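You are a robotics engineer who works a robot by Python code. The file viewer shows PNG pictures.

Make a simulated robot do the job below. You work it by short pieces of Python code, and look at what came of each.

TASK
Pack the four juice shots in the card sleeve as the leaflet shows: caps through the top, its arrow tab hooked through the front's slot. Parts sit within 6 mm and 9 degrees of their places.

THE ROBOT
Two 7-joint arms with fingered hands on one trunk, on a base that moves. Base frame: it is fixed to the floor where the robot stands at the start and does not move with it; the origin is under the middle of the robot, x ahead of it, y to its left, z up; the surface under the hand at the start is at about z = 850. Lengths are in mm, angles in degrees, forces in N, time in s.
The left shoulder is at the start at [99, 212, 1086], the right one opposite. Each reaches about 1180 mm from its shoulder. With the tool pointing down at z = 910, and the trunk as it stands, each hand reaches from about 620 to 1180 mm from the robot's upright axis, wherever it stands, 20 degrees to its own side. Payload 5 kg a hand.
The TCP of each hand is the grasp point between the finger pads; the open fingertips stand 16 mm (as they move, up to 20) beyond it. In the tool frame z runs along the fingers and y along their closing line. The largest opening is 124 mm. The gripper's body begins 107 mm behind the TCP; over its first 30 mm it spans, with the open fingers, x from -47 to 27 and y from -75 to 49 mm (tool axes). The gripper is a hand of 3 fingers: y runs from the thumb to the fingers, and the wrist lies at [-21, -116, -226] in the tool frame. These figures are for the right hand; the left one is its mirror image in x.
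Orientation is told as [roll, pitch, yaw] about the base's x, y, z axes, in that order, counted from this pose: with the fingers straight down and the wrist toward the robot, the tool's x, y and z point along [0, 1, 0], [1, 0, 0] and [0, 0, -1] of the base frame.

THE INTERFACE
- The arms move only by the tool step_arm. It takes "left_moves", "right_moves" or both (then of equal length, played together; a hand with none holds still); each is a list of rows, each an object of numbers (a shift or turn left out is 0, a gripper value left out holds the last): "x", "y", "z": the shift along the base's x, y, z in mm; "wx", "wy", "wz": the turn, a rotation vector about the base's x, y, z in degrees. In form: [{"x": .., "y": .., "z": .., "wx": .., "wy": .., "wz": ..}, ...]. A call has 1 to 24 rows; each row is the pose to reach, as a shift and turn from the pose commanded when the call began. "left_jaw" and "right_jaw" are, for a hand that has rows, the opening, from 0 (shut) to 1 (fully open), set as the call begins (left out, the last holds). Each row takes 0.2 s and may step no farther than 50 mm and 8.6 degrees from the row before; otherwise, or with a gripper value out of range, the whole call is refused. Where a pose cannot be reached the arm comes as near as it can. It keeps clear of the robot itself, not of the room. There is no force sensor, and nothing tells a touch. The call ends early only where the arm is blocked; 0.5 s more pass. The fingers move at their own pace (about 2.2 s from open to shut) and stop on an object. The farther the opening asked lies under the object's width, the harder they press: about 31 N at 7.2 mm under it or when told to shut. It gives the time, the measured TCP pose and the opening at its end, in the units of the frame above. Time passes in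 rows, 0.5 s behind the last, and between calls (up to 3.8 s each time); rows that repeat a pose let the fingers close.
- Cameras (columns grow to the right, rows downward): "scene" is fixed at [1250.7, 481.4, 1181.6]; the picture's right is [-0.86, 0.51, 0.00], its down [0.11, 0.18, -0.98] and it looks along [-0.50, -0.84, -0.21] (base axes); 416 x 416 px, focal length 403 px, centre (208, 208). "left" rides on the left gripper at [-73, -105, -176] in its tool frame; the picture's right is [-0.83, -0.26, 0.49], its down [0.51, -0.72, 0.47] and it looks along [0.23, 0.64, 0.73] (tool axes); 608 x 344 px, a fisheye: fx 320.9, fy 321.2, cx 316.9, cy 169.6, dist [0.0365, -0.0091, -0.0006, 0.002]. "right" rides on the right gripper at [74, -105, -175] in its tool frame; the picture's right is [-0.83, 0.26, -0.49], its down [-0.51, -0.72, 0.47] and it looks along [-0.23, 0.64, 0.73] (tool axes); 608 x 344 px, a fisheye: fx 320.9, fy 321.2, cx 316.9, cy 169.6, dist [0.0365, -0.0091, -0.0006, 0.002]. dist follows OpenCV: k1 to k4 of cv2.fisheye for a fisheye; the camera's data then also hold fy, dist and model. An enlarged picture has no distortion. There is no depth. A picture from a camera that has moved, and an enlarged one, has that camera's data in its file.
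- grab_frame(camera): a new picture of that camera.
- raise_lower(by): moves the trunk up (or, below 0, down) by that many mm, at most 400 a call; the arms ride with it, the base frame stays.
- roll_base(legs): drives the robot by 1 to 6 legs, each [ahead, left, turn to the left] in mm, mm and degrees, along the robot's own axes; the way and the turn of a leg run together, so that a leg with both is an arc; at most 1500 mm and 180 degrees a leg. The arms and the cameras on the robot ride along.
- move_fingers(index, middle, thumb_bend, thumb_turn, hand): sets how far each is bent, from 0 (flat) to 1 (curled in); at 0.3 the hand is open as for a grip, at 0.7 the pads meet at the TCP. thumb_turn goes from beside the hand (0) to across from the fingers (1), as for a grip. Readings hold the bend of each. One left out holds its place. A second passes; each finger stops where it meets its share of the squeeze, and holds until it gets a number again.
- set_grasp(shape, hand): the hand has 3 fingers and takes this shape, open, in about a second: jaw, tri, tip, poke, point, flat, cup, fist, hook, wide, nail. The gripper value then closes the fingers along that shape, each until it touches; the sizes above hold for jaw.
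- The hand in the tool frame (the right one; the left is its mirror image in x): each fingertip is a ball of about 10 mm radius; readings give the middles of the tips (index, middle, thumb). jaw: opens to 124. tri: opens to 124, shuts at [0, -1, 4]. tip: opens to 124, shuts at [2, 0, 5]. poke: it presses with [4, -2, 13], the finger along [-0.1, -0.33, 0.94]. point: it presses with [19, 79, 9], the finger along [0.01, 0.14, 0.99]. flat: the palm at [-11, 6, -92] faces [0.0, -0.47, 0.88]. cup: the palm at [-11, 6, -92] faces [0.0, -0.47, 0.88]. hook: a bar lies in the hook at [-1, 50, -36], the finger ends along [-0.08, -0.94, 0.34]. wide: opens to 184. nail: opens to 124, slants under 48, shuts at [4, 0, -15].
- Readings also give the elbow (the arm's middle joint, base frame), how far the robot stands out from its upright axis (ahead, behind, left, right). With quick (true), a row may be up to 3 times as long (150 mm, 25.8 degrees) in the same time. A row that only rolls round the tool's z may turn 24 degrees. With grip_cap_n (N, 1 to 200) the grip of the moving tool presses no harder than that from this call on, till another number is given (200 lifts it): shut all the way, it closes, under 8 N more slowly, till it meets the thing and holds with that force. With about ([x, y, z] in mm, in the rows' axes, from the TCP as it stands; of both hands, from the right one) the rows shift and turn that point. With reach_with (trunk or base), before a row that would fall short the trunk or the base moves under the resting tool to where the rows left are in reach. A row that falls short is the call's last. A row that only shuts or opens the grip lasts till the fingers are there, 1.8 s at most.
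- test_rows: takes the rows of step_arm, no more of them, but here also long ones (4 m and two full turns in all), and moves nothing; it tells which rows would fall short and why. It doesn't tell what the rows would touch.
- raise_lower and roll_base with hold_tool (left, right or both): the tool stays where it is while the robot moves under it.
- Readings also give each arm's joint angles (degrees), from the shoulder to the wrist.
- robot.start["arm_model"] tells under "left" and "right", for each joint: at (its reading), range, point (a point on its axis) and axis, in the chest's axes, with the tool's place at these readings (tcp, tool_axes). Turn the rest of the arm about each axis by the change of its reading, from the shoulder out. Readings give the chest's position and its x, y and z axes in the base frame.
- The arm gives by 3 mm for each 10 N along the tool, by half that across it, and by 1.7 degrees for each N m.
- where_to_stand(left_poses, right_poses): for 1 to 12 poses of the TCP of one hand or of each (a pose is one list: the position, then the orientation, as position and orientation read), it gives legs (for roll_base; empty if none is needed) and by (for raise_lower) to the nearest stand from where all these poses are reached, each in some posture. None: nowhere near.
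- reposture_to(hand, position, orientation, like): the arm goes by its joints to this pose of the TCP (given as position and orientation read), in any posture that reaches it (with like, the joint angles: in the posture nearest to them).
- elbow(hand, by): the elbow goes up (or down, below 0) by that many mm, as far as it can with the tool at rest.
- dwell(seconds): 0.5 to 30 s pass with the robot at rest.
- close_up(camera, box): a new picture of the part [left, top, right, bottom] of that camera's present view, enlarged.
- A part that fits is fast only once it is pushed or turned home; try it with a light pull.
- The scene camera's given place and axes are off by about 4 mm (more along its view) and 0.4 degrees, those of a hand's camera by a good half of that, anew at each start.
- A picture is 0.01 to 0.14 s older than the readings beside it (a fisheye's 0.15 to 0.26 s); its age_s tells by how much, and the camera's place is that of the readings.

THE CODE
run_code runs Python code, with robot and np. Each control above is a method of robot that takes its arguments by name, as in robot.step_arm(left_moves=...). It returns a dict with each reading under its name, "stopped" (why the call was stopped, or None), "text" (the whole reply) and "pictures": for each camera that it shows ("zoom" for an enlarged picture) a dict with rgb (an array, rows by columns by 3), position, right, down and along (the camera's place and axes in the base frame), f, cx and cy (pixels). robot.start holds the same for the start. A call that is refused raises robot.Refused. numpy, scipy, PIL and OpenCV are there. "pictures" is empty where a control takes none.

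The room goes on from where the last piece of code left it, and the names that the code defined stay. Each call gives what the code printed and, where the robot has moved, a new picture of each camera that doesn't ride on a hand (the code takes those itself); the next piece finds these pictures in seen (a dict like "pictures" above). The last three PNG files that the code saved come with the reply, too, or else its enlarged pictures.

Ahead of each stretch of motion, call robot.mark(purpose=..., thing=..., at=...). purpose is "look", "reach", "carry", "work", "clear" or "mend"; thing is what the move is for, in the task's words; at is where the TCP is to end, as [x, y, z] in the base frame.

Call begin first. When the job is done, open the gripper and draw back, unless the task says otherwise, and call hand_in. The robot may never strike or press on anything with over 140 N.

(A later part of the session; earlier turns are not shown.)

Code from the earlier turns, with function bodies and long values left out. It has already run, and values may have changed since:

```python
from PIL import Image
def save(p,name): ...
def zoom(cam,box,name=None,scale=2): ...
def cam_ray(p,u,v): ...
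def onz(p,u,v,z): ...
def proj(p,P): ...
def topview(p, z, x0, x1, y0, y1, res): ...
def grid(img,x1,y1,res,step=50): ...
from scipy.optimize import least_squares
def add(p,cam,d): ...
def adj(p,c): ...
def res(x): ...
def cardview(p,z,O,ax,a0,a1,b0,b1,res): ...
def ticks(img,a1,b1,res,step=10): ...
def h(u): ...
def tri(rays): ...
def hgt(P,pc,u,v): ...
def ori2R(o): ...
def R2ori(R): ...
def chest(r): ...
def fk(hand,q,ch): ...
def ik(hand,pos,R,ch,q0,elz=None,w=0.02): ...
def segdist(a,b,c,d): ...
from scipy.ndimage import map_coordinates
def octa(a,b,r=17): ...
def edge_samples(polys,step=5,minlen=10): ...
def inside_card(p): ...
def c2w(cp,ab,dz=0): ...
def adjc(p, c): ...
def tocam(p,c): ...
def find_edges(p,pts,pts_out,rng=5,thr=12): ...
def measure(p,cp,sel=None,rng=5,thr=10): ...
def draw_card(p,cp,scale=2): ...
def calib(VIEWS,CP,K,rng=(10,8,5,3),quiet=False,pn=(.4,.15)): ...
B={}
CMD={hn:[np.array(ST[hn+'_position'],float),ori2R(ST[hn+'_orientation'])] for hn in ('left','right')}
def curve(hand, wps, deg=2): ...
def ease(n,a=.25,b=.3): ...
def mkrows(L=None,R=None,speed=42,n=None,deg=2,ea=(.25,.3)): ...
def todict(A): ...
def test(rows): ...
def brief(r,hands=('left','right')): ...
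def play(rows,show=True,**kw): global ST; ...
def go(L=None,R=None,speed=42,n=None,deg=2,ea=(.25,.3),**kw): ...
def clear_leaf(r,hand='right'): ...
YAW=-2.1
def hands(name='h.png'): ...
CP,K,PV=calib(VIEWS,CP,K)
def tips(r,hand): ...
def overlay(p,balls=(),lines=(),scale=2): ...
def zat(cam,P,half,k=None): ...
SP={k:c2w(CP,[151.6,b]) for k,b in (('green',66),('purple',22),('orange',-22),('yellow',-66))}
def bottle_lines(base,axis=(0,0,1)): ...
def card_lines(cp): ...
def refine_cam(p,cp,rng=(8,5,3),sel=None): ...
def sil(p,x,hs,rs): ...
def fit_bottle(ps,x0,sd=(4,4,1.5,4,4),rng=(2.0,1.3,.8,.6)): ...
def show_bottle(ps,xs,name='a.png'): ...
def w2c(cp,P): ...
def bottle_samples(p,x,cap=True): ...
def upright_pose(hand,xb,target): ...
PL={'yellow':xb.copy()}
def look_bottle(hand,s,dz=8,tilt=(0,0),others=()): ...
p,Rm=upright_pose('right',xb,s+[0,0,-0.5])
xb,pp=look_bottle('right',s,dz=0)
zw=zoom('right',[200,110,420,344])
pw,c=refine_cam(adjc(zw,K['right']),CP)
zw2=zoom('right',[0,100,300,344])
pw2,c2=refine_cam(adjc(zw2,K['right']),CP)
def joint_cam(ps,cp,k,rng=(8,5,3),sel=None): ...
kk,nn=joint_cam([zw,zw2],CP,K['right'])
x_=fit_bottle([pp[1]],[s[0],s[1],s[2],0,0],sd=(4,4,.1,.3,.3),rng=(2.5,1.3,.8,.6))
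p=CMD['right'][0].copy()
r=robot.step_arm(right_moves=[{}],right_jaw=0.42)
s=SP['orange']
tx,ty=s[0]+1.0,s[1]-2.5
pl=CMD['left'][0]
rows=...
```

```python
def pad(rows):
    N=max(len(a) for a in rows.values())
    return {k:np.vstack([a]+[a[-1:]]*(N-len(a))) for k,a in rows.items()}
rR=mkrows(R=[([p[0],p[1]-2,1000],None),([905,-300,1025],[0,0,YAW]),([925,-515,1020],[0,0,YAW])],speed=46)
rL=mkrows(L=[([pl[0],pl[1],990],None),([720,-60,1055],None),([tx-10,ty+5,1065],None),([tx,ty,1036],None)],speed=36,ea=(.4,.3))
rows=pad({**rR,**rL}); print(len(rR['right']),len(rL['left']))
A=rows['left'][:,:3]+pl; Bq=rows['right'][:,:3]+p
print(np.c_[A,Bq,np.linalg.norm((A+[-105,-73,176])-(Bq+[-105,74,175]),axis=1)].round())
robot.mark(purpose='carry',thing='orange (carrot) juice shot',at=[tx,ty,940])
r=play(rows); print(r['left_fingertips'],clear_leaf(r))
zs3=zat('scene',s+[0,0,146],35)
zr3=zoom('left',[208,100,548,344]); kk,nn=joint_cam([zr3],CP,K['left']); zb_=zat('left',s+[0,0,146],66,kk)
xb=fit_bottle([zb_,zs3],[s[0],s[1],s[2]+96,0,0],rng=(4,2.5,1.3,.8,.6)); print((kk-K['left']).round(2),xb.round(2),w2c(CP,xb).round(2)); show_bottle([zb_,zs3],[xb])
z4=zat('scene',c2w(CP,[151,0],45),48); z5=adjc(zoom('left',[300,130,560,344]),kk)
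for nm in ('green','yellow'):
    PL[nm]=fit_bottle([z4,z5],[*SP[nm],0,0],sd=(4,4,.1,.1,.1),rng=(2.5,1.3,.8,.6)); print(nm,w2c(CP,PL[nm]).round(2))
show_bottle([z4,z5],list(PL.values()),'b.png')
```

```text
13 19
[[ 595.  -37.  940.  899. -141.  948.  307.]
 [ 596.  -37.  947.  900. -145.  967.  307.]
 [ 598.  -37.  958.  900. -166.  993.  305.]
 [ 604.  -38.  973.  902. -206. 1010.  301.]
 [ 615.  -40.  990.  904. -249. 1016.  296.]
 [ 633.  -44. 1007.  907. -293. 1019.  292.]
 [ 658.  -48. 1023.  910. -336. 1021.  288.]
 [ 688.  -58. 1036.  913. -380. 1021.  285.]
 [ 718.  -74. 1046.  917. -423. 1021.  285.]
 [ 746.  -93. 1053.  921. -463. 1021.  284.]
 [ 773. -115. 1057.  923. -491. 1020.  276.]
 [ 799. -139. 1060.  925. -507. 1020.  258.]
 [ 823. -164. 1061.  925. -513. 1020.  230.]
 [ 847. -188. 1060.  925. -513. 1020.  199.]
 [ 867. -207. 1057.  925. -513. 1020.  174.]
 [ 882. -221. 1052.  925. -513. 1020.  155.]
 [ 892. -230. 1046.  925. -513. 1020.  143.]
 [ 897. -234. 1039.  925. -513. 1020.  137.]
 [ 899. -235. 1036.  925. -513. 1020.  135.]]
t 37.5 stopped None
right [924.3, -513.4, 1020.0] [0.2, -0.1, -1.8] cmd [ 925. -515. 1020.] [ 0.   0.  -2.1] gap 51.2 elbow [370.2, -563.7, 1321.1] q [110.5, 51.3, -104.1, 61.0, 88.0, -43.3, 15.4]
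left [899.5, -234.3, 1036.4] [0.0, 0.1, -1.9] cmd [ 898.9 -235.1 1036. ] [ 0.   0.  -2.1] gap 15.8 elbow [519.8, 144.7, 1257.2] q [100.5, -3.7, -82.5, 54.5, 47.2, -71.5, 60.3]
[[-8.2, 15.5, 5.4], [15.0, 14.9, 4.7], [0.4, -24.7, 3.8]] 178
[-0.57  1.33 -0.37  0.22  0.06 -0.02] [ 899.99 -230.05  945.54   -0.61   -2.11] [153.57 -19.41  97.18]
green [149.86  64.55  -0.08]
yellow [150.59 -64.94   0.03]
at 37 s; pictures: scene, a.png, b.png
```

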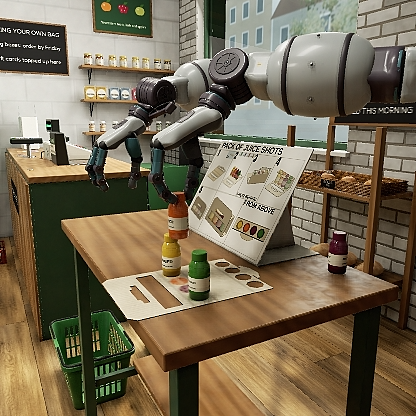

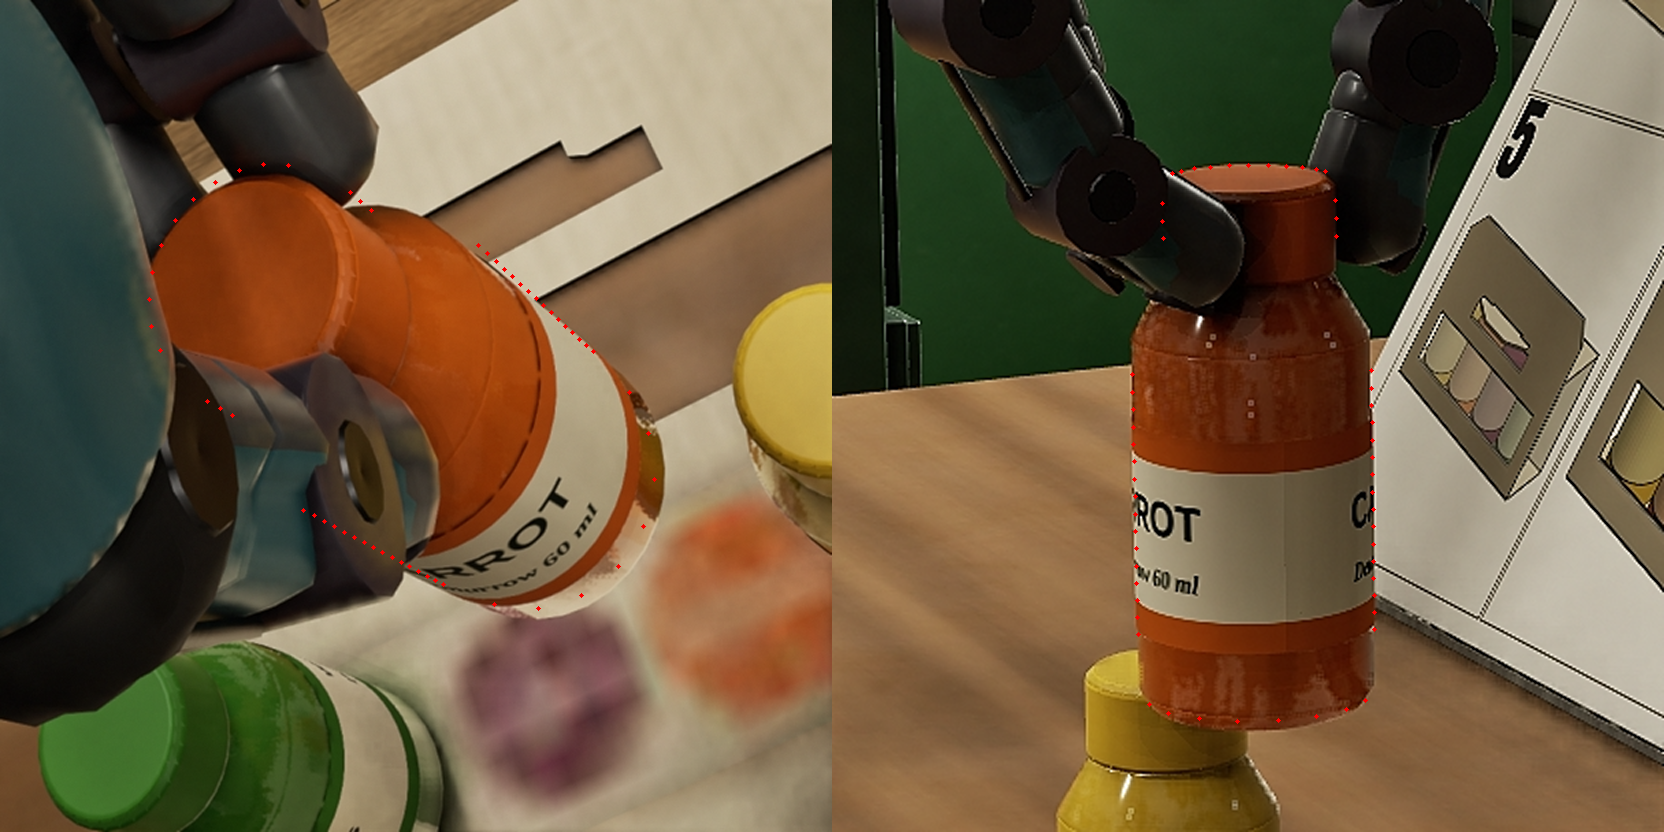

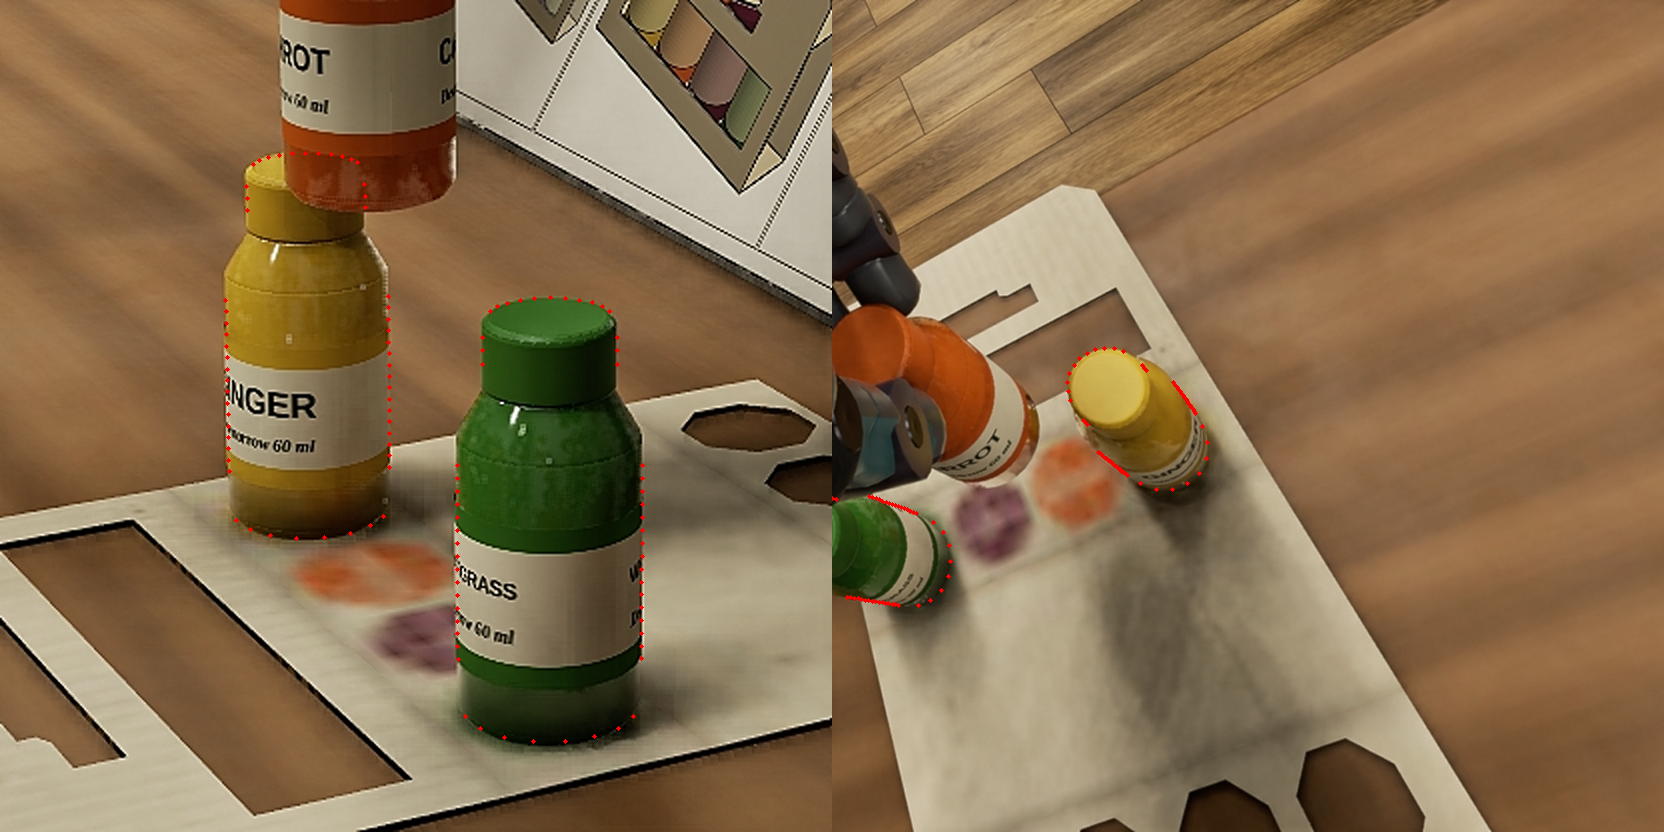

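```python
def score_bottle(ps,x):
    tot=0
    for p in ps:
        uv,n=bottle_samples(p,x); g=np.sqrt(p['rgb'].astype(float))
        a=np.array([map_coordinates(g[...,c],[uv[:,1]+n[:,1]*1.2,uv[:,0]+n[:,0]*1.2],order=1,mode='nearest') for c in range(3)])
        b=np.array([map_coordinates(g[...,c],[uv[:,1]-n[:,1]*1.2,uv[:,0]-n[:,0]*1.2],order=1,mode='nearest') for c in range(3)])
        tot+=np.minimum(np.linalg.norm(a-b,axis=0),2.5).sum()
    return tot
def multi_fit(ps,x0,n=10,**kw):
    rs=np.random.RandomState(0); out=[]
    for i in range(n):
        x=fit_bottle(ps,np.array(x0)+(i>0)*rs.randn(5)*[1.5,1.5,.7,1.2,1.2],**kw); out.append((score_bottle(ps,x),x))
    out.sort(key=lambda t:-t[0])
    for sc,x in out[:4]: print(round(sc,1),w2c(CP,x).round(1),x[3:].round(1))
    return out[0][1]
xb=multi_fit([zb_,zs3],[898.5,-232,944.5,0,-1]); show_bottle([zb_,zs3],[xb])
```

```text
202.7 [153.  -20.6  97.2] [0.9 0.7]
201.9 [152.9 -20.6  97.2] [0.9 0.7]
192.5 [154.7 -19.5  97.3] [-2.2 -1. ]
190.0 [154.  -19.9  97.2] [-1.4 -0.7]
at 37 s; pictures: a.png
```

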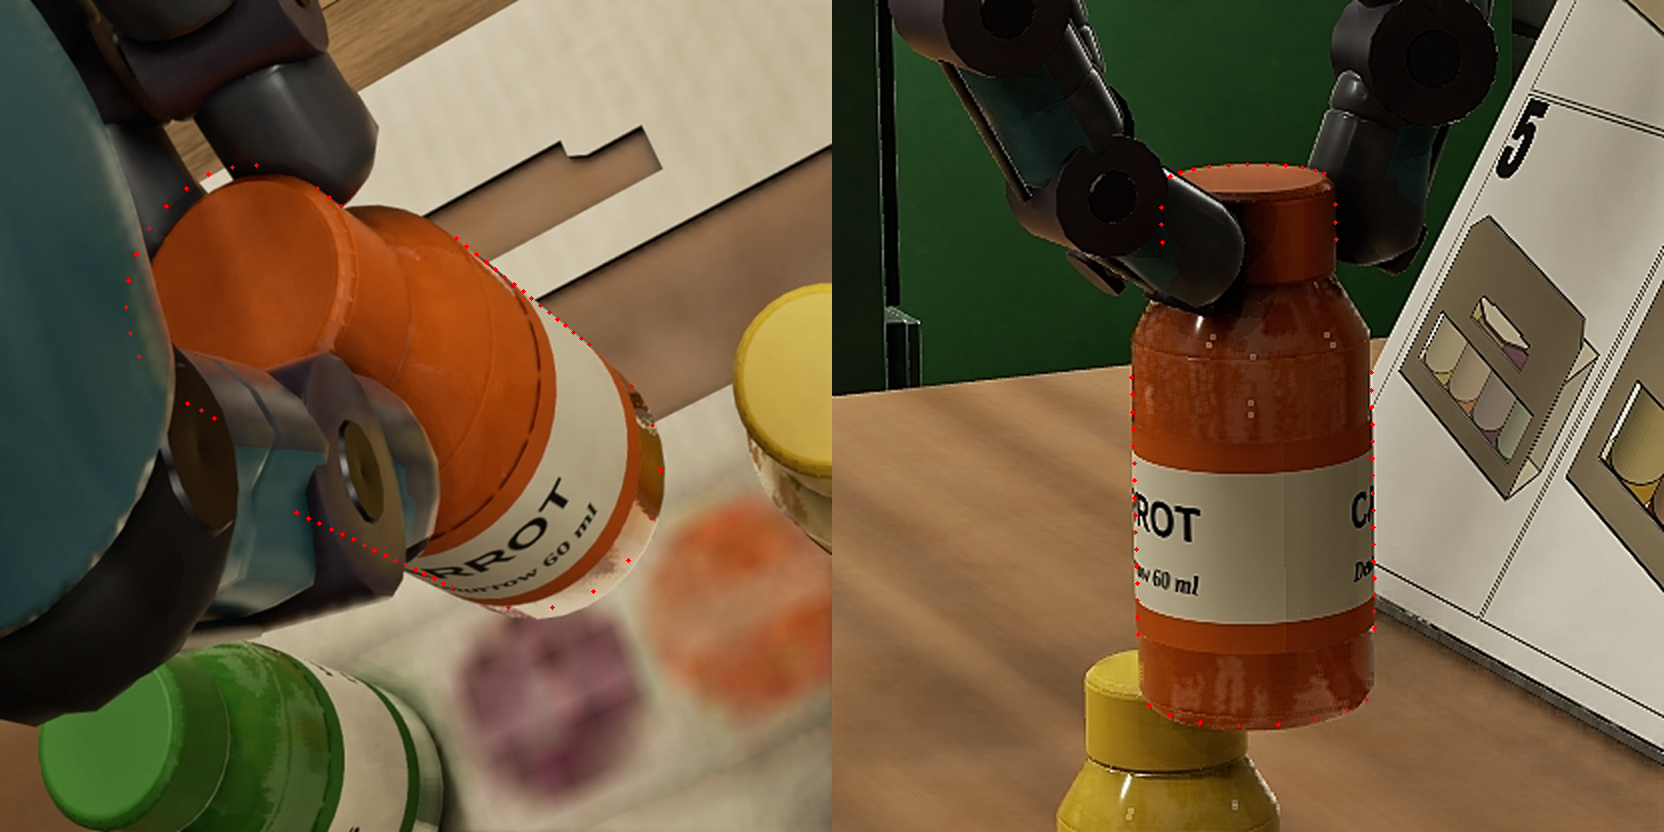

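```python
def bottle_hull(p,x,part):
    axv=np.array([np.tan(np.radians(x[3])),np.tan(np.radians(x[4])),1.]); axv/=np.linalg.norm(axv)
    e1=np.cross([0,1,0],axv); e1/=np.linalg.norm(e1); e2=np.cross(axv,e1); t=np.linspace(0,2*np.pi,120)[:,None]
    pr={'body':[(0,18.3),(1.8,20),(14,20.15),(48,20.15),(63,20)],'cap':[(77,14.5),(89.3,14.5),(90.7,13.2)]}[part]
    return np.vstack([proj(p,x[:3]+axv*hh+rr*(np.cos(t)*e1+np.sin(t)*e2)) for hh,rr in pr])
from scipy.spatial import ConvexHull
def manual_fit(data,x0,sd=(5,5,2,4,4)):
    x0=np.array(x0,float)
    def f(x):
        r=list((x-x0)/sd)
        for p,part,pts in data:
            sc=832/p['rgb'].shape[0]; q=(np.array(pts,float)+.5)/sc-.5; eq=ConvexHull(bottle_hull(p,x,part)).equations
            mm=p['f']/((x[:3]+[0,0,45]-p['position'])@p['along'])
            r+=list((q@eq[:,:2].T+eq[:,2]).max(1)/mm/.3)
        return r
    s_=least_squares(f,x0,diff_step=1e-5,x_scale=1); print(np.round(s_.fun[5:],1)); print(s_.x.round(2),w2c(CP,s_.x).round(2)); return s_.x
def dat(zb_): return [(zb_,'cap',[(160,245),(200,195),(255,175),(300,183),(340,205)]),(zb_,'body',[(480,256),(590,350),(640,405),(664,490),(643,556),(600,600),(560,618),(520,615),(405,567)]),
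      (zs3,'cap',[(1250-832,164),(1335-832,215),(1335-832,250)]),(zs3,'body',[(1131-832,400),(1135-832,600),(1372-832,400),(1375-832,600),(1255-832,729),(1200-832,724),(1320-832,722)])]
xb=manual_fit(dat(zb_),[898.5,-232,944.5,0.1,-1])
zk=adjc(zb_,K['left']-kk); xk=manual_fit(dat(zk),[898.5,-232,944.5,0.1,-1])
show_bottle([zb_,zs3],[xb])
```

```text
[-1.8 -0.9 -2.5 -3.5 -1.2 -0.1 -1.3 -2.7  0.1  1.1  1.4  2.  -0.3 -0.2
  0.4 -2.6 -2.9  2.9  2.8 -1.7 -1.2 -1.3 -1.7 -1.6]
[ 898.88 -231.09  945.02    0.26   -0.16] [152.49 -20.5   96.66]
[-1.4 -0.2 -1.7 -2.8 -0.7  0.3 -1.1 -2.5  0.1  0.9  1.1  1.7 -0.6 -0.7
  0.1 -1.7 -2.   2.1  2.2 -0.9 -0.6 -0.8 -1.4 -1. ]
[ 898.91 -231.39  945.05    0.27   -0.3 ] [152.54 -20.8   96.69]
at 37 s; pictures: a.png
```

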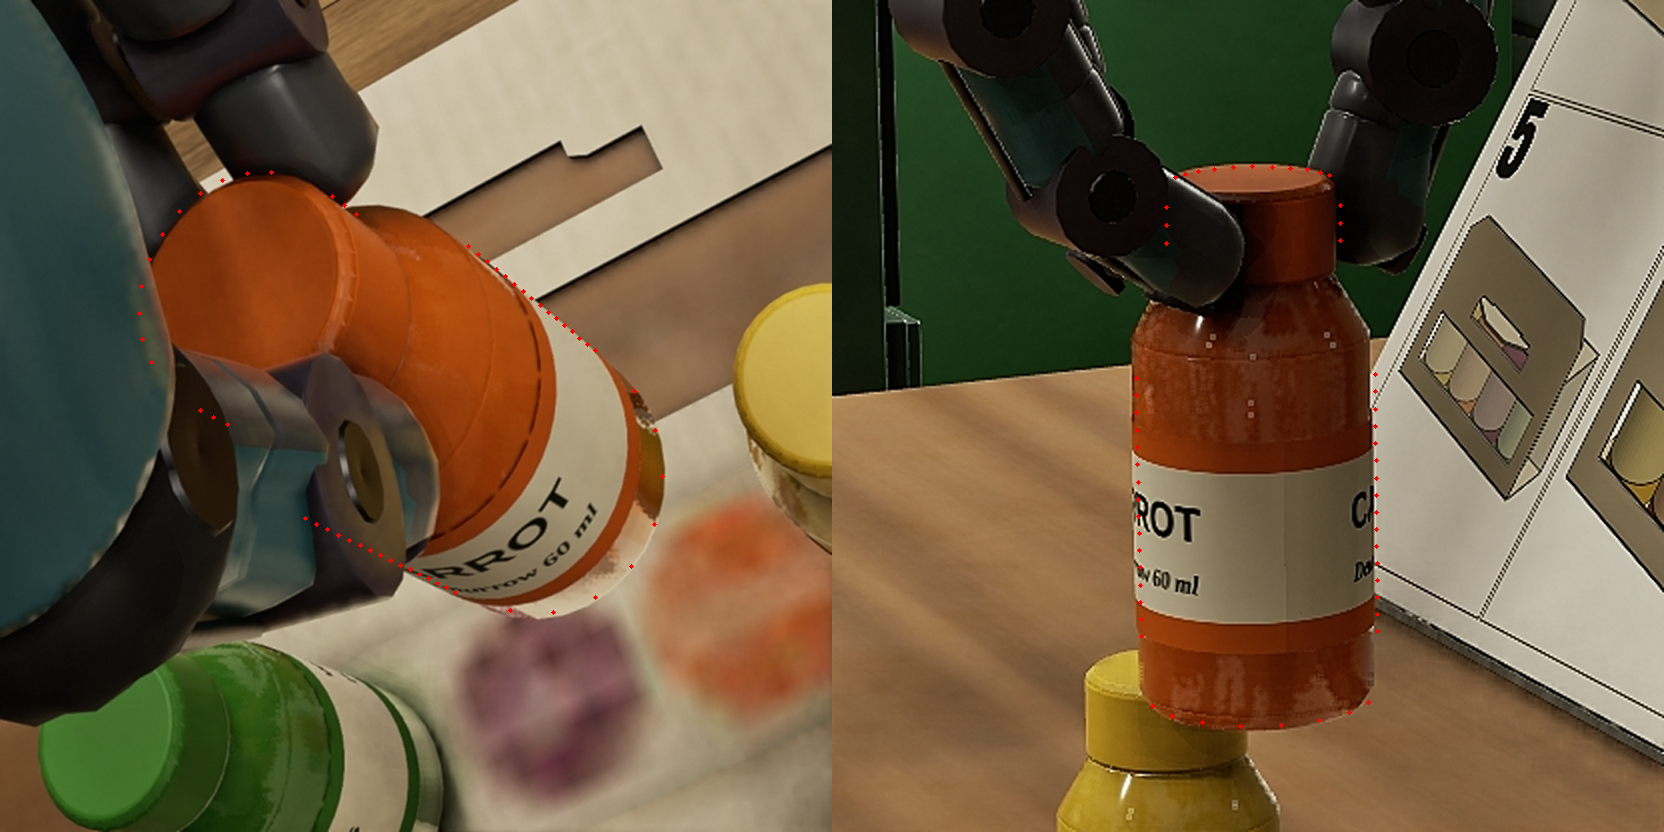

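```python
s=c2w(CP,[151.0,-21.8]); xb=(xb+xk)/2
p,Rm=upright_pose('left',xb,s+[0,0,-0.3]); print(p.round(1),R2ori(Rm).round(1))
r=go(L=[(p+[0,0,75],Rm),(p,Rm)],speed=26,ea=(.2,.55),deg=1)
zs3=zat('scene',s+[0,0,50],35)
zr3=zoom('left',[300,150,608,344]); zr4=zoom('left',[330,100,500,260]); kk,nn=joint_cam([zr3,zr4],CP,K['left']); zb_=zat('left',s+[15,-15,50],80,kk); print((kk-K['left']).round(2),nn)
show_bottle([zb_,zs3],[np.r_[s,0,0],PL['yellow']])
```

```text
[ 897.  -235.8  939. ] [-0.2 -0.3 -2.1]
t 39.1 stopped None
left [897.1, -234.7, 939.6] [-0.3, -0.5, -2.1] cmd [ 897.  -235.8  939. ] [-0.2 -0.3 -2.1] gap 15.8 elbow [507.4, 137.5, 1207.4] q [95.0, -4.6, -86.1, 51.7, 43.4, -65.2, 63.0]
[-0.38  0.36  0.83  0.25 -0.06  0.01] [142, 56]
at 39 s; pictures: scene, a.png
```

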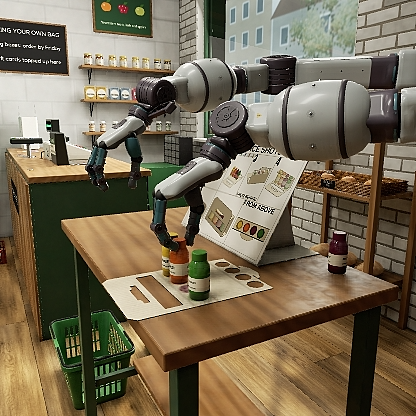

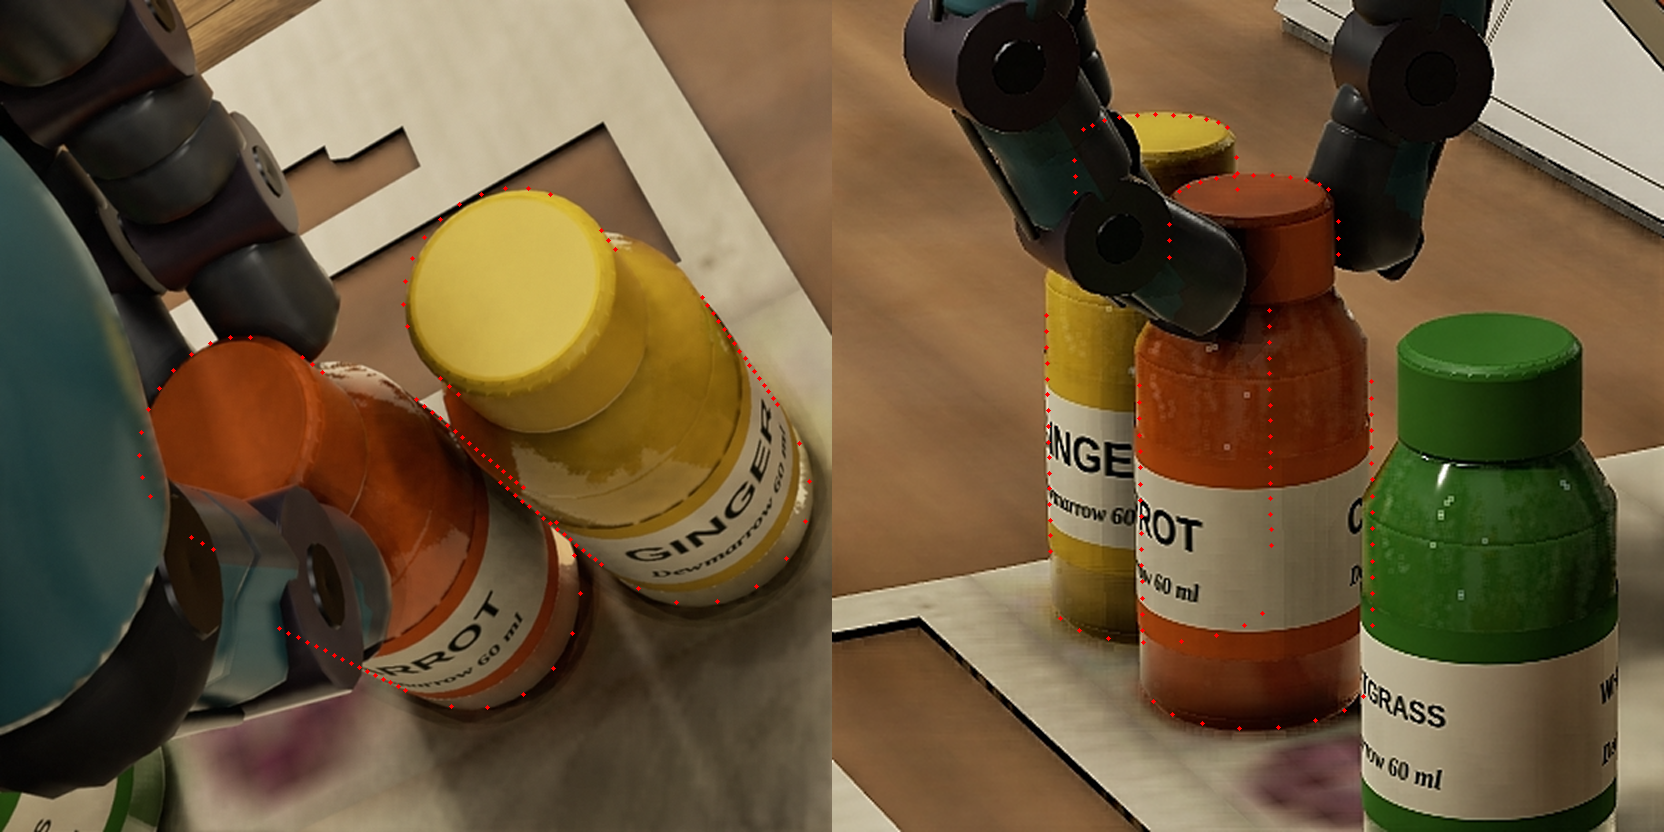

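```python
PL['orange']=np.r_[s,0,0]
p=CMD['left'][0].copy()
robot.mark(purpose='clear',thing='orange (carrot) juice shot',at=[p[0],p[1],990])
r=robot.step_arm(left_moves=[{}],left_jaw=0.42); ST=r
bP=B['purple'][0]; gx,gy=bP[0]+0.8,bP[1]-3.3
robot.mark(purpose='reach',thing='purple (beetroot) juice shot',at=[gx,gy,937])
rows=mkrows(L=[([p[0],p[1],1000],None),([760,-110,1025],[0,0,YAW]),([gx+10,gy+10,1020],None),([gx,gy,975],None),([gx,gy,937],None)],speed=40,ea=(.25,.35))
print((rows['left'][:,:3]+p).round()); test(rows)
r=play(rows)
z1=zat('scene',bP-[0,0,30],40); z2=zat('left',bP-[0,0,20],80)
xp=np.array([bP[0],bP[1],CP[2]-2,0,0]); show_bottle([z2,z1],[xp])
```

```text
[[ 897. -236.  944.]
 [ 895. -234.  958.]
 [ 887. -227.  979.]
 [ 868. -209.  998.]
 [ 840. -184. 1010.]
 [ 810. -158. 1015.]
 [ 777. -136. 1019.]
 [ 741. -120. 1022.]
 [ 702. -110. 1023.]
 [ 663. -107. 1022.]
 [ 623. -106. 1020.]
 [ 587. -106. 1012.]
 [ 569. -110.  991.]
 [ 566. -113.  968.]
 [ 566. -114.  951.]
 [ 565. -114.  941.]
 [ 565. -114.  937.]]
every row is in reach
left fingertips at the last pose, as now bent (base frame): [[601.0, -122.0, 933.0], [602.0, -98.0, 933.0], [527.0, -111.0, 935.0]]
t 44.5 stopped None
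left [565.4, -112.2, 937.8] [0.2, -0.1, -2.1] cmd [ 565.4 -113.7  937. ] [ 0.   0.  -2.1] gap 52.5 elbow [481.1, 351.7, 1173.2] q [90.4, 21.6, -92.6, 119.7, 33.6, -94.3, 94.8]
at 45 s; pictures: scene, a.png
```

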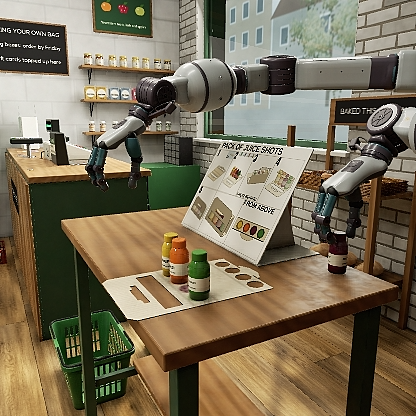

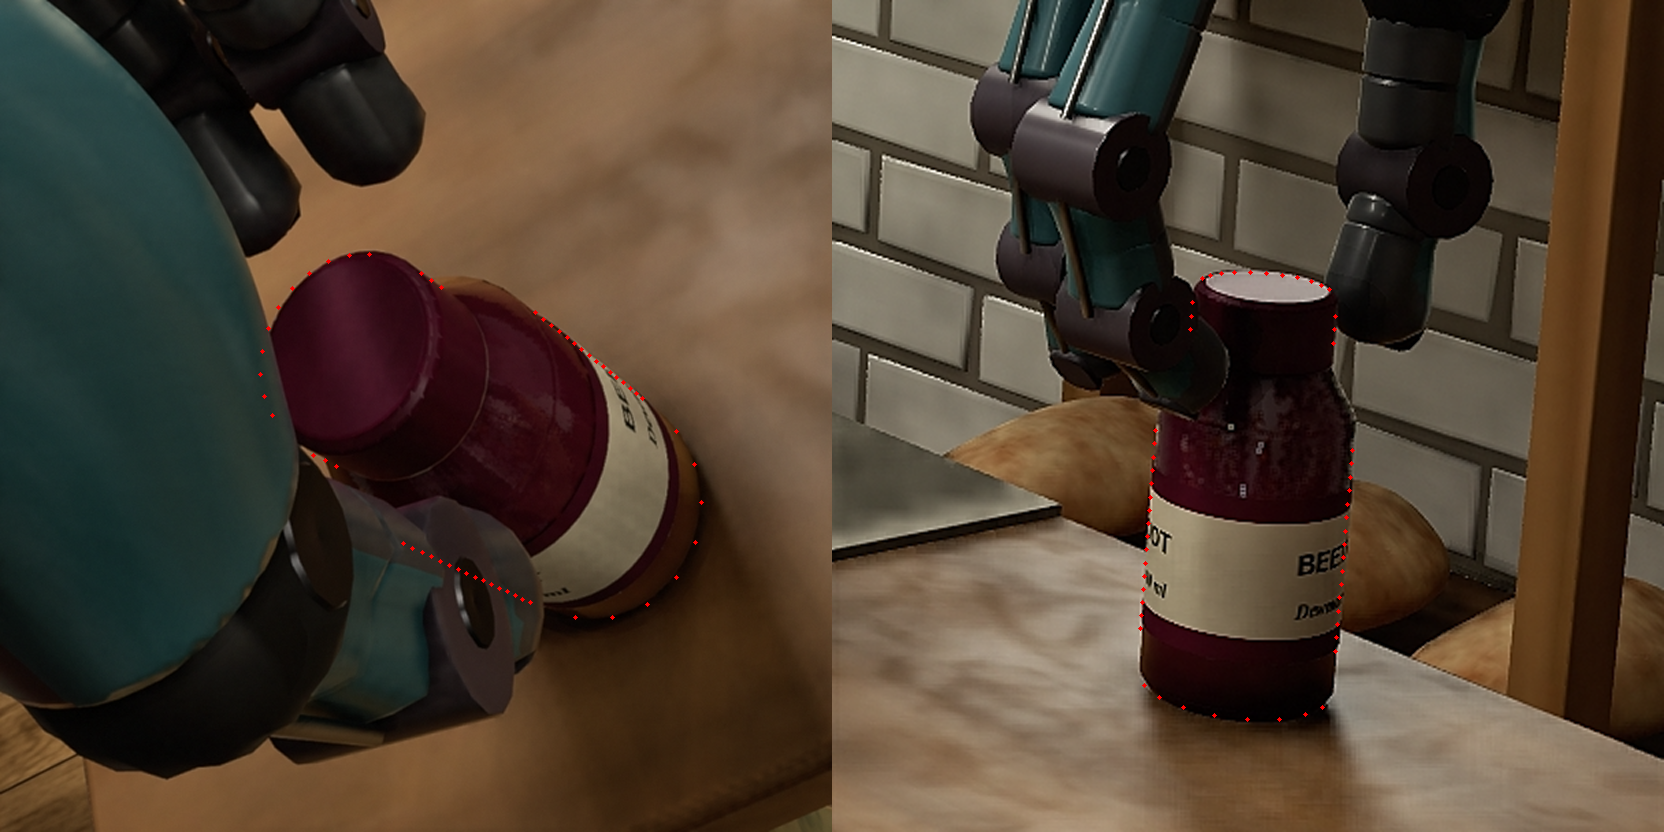

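```python
r=robot.step_arm(left_moves=[{}],left_jaw=0,grip_cap_n=12); ST=r; print(r['left_finger_gap'],r['left_fingertips'])
s=c2w(CP,[150.8,21.6]); tx,ty=s[0]-0.8,s[1]-3.6
robot.mark(purpose='carry',thing='purple (beetroot) juice shot',at=[tx,ty,940])
p=CMD['left'][0].copy()
rows=mkrows(L=[([p[0],p[1],1010],None),([700,-115,1055],None),([tx-10,ty+2,1062],None),([tx,ty,1036],None)],speed=38)
print((rows['left'][:,:3]+p).round()); r=play(rows); print(r['left_fingertips'])
zs3=zat('scene',s+[0,0,146],35)
zr3=zoom('left',[300,150,608,344]); zr4=zoom('left',[330,100,500,260]); kk,nn=joint_cam([zr3,zr4],CP,K['left']); zb_=zat('left',s+[0,0,146],66,kk); print((kk-K['left']).round(2),nn)
show_bottle([zb_,zs3],[np.r_[s+[0,0,97],0,0]])
z4=zat('scene',c2w(CP,[151,0],45),48); z5=adjc(zoom('left',[300,170,520,344]),kk)
show_bottle([z4,z5],list(PL.values()),'b.png')
```

```text
18.9 [[-7.8, 18.1, 4.5], [16.4, 16.9, 5.3], [-0.3, -23.9, 5.1]]
[[ 565. -114.  942.]
 [ 567. -114.  955.]
 [ 572. -114.  977.]
 [ 587. -114. 1004.]
 [ 615. -114. 1025.]
 [ 648. -115. 1037.]
 [ 683. -119. 1046.]
 [ 717. -127. 1052.]
 [ 751. -137. 1056.]
 [ 784. -149. 1058.]
 [ 817. -162. 1059.]
 [ 848. -174. 1057.]
 [ 872. -183. 1053.]
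 [ 888. -189. 1047.]
 [ 896. -192. 1040.]
 [ 898. -193. 1036.]]
t 49.9 stopped None
left [898.5, -191.5, 1036.1] [0.2, 0.0, -2.1] cmd [ 898.  -192.6 1036. ] [ 0.   0.  -2.1] gap 17.3 elbow [523.8, 190.9, 1256.6] q [101.0, 1.8, -83.5, 60.9, 48.2, -72.0, 61.1]
[[-9.6, 17.6, 5.2], [15.9, 16.9, 3.7], [0.0, -22.5, 4.3]]
[-1.11  1.14 -1.13  0.15  0.07 -0.05] [241, 99]
at 50 s; pictures: scene, a.png, b.png
```

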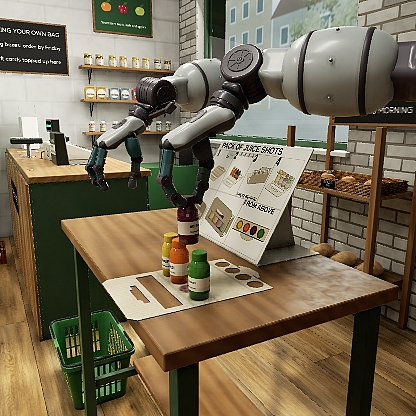

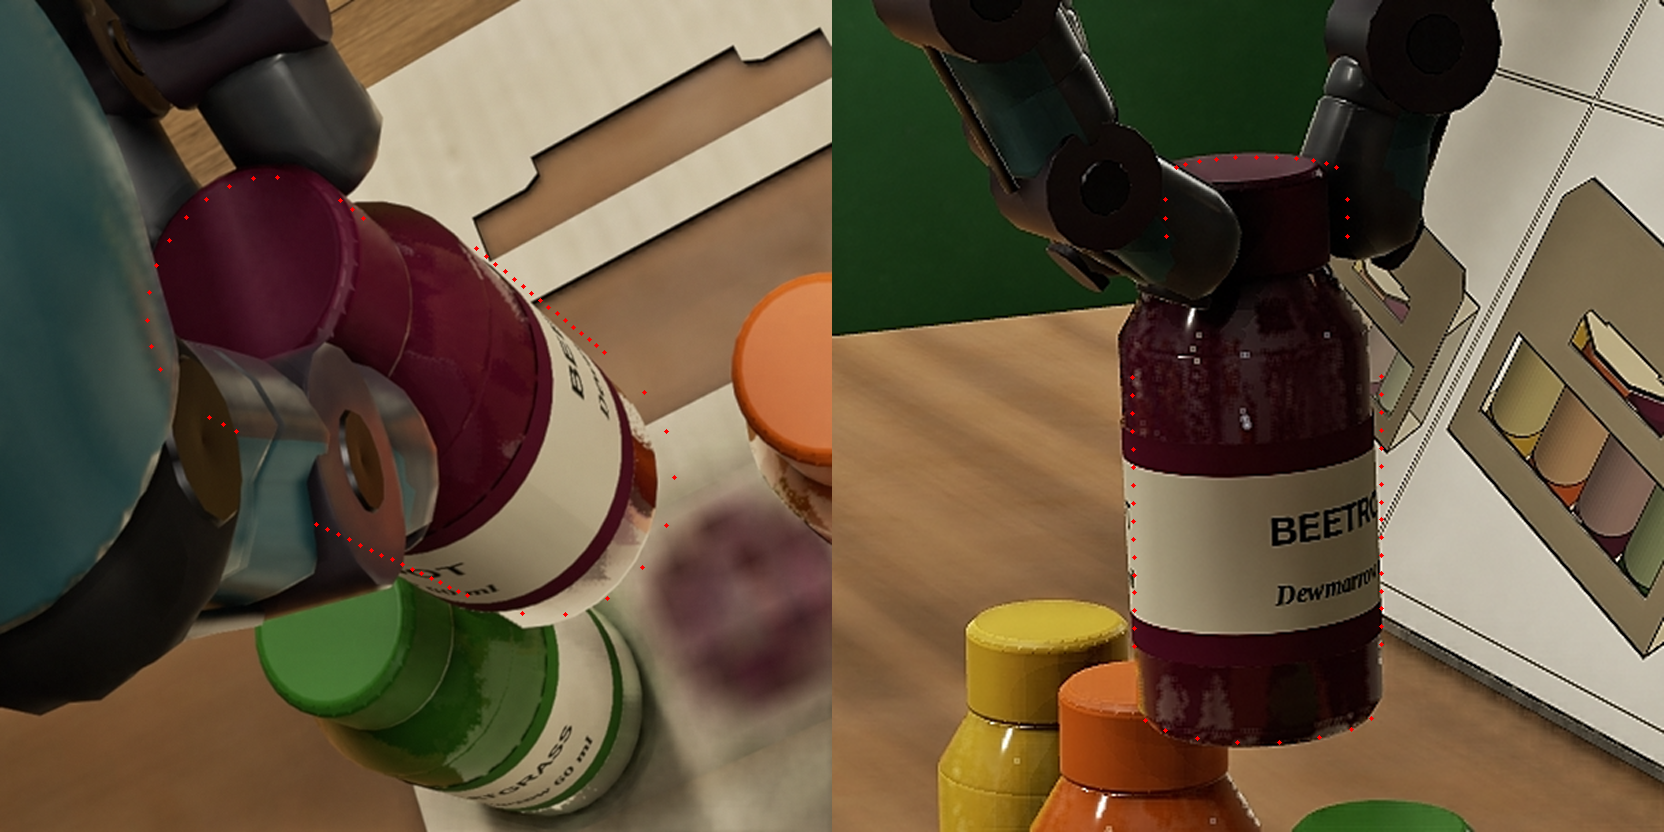

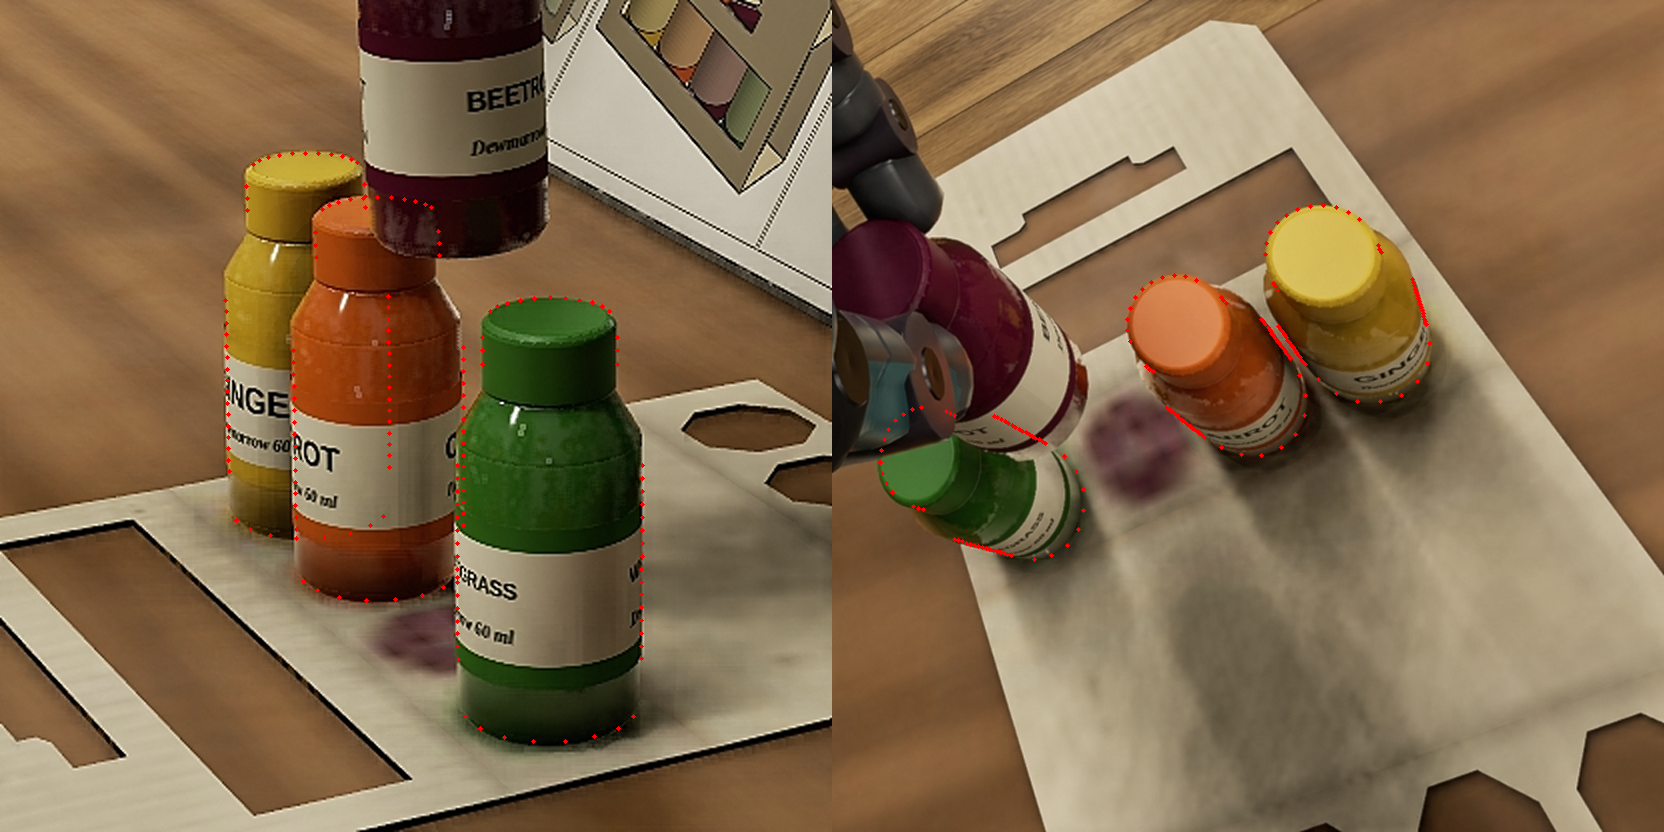

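```python
def dat(zb_): return [(zb_,'cap',[(160,235),(205,185),(265,166),(305,171),(345,195)]),(zb_,'body',[(490,268),(590,365),(640,420),(658,490),(640,555),(600,603),(560,625),(520,624),(410,574)]),
      (zs3,'cap',[(1245-832,153),(1329-832,200),(1330-832,250)]),(zs3,'body',[(1120-832,400),(1129-832,620),(1373-832,400),(1381-832,600),(1260-832,746),(1200-832,743),(1320-832,740)])]
xb=manual_fit(dat(zb_),[*(s+[0,1,97]),1.5,-1])
xk=manual_fit(dat(adjc(zb_,K['left']-kk)),[*(s+[0,1,97]),1.5,-1])
show_bottle([zb_,zs3],[xb])
p,Rm=upright_pose('left',(xb+xk)/2,s+[0,0,-0.3]); print(p.round(1),R2ori(Rm).round(1))
```

```text
[-1.1 -1.6 -3.5 -2.9 -0.7 -1.5 -2.6 -1.7  0.1  0.8  1.8  2.8  0.2 -0.8
  0.8 -3.2 -2.7  3.7  4.  -2.1 -1.7 -1.  -0.9 -0.7]
[ 899.08 -186.14  945.88    1.18   -2.  ] [151.01  24.43  97.52]
[-0.6 -0.6 -2.3 -1.9  0.  -1.  -2.2 -1.3  0.2  0.5  1.2  2.  -0.7 -1.9
  0.8 -1.9 -1.7  2.3  2.5 -0.7 -0.1 -0.5 -0.7  0. ]
[ 899.31 -186.76  945.8     0.97   -2.24] [151.27  23.81  97.43]
[ 895.8 -191.7  938.3] [-2.1 -1.2 -2.1]
at 50 s; pictures: a.png
```

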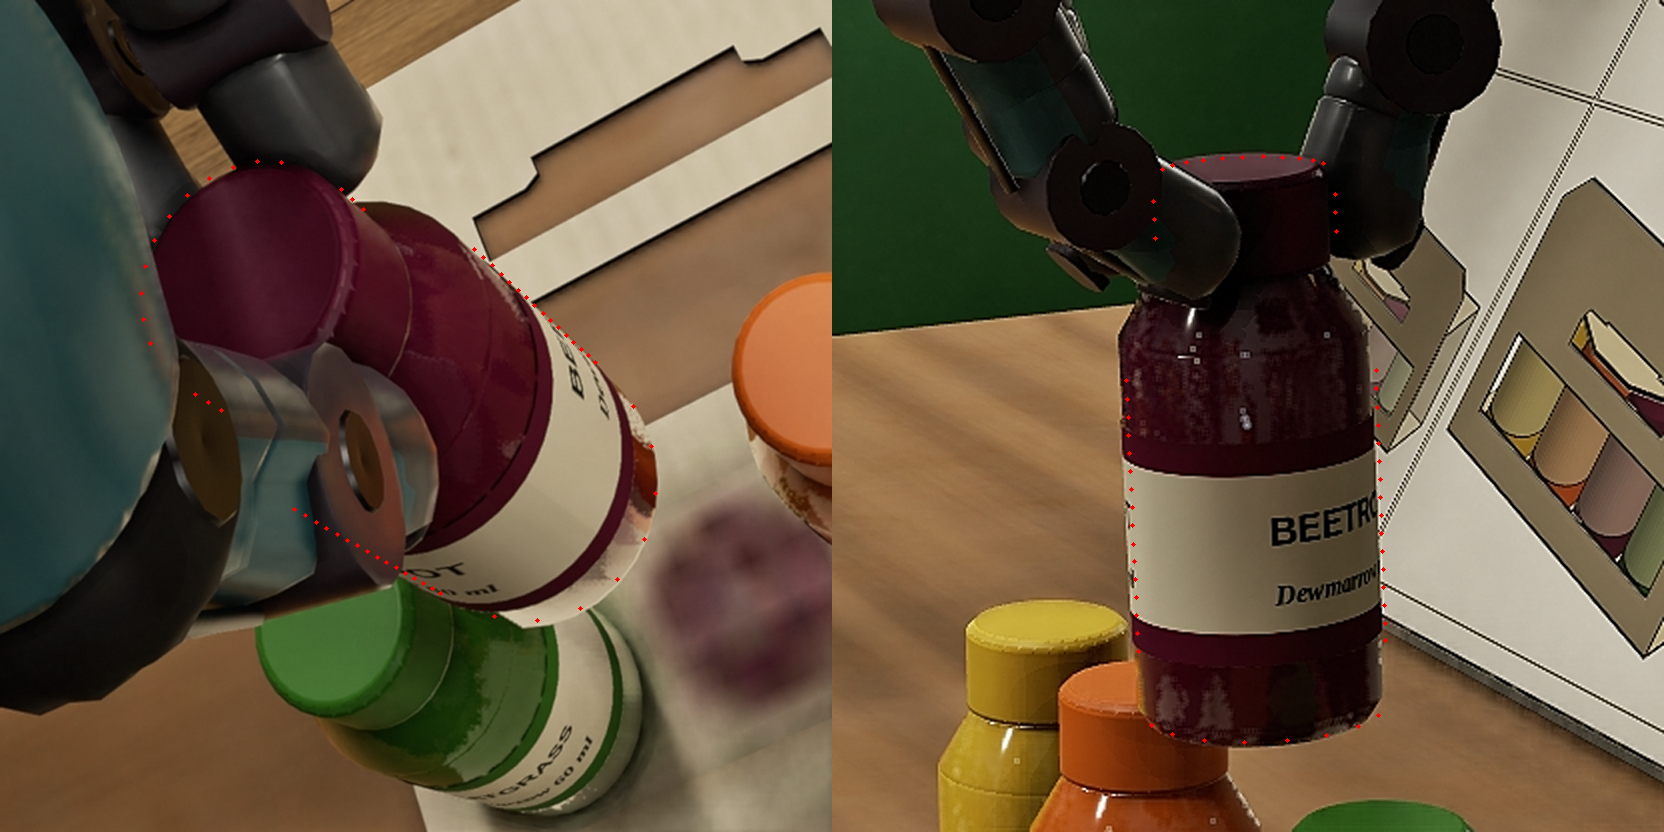

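```python
r=go(L=[(p+[0,0,82],Rm),(p,Rm)],speed=22,ea=(.25,.5),deg=1)
zs3=zat('scene',s+[0,0,50],35)
zr3=zoom('left',[300,150,608,344]); zr4=zoom('left',[330,100,500,260]); kk,nn=joint_cam([zr3,zr4],CP,K['left']); zb_=zat('left',s+[15,-15,50],80,kk); print((kk-K['left']).round(2),nn)
show_bottle([zb_,zs3],[np.r_[s,0,0],PL['orange'],PL['green']])
```

```text
t 51.9 stopped None
left [894.3, -191.3, 939.8] [-2.0, -1.3, -2.0] cmd [ 895.8 -191.7  938.3] [-2.1 -1.2 -2.1] gap 17.5 elbow [513.8, 195.8, 1199.9] q [94.4, 2.3, -86.0, 60.0, 42.7, -64.6, 65.2]
[-0.21  1.03 -1.    0.28 -0.05 -0.04] [185, 72]
at 52 s; pictures: scene, a.png
```

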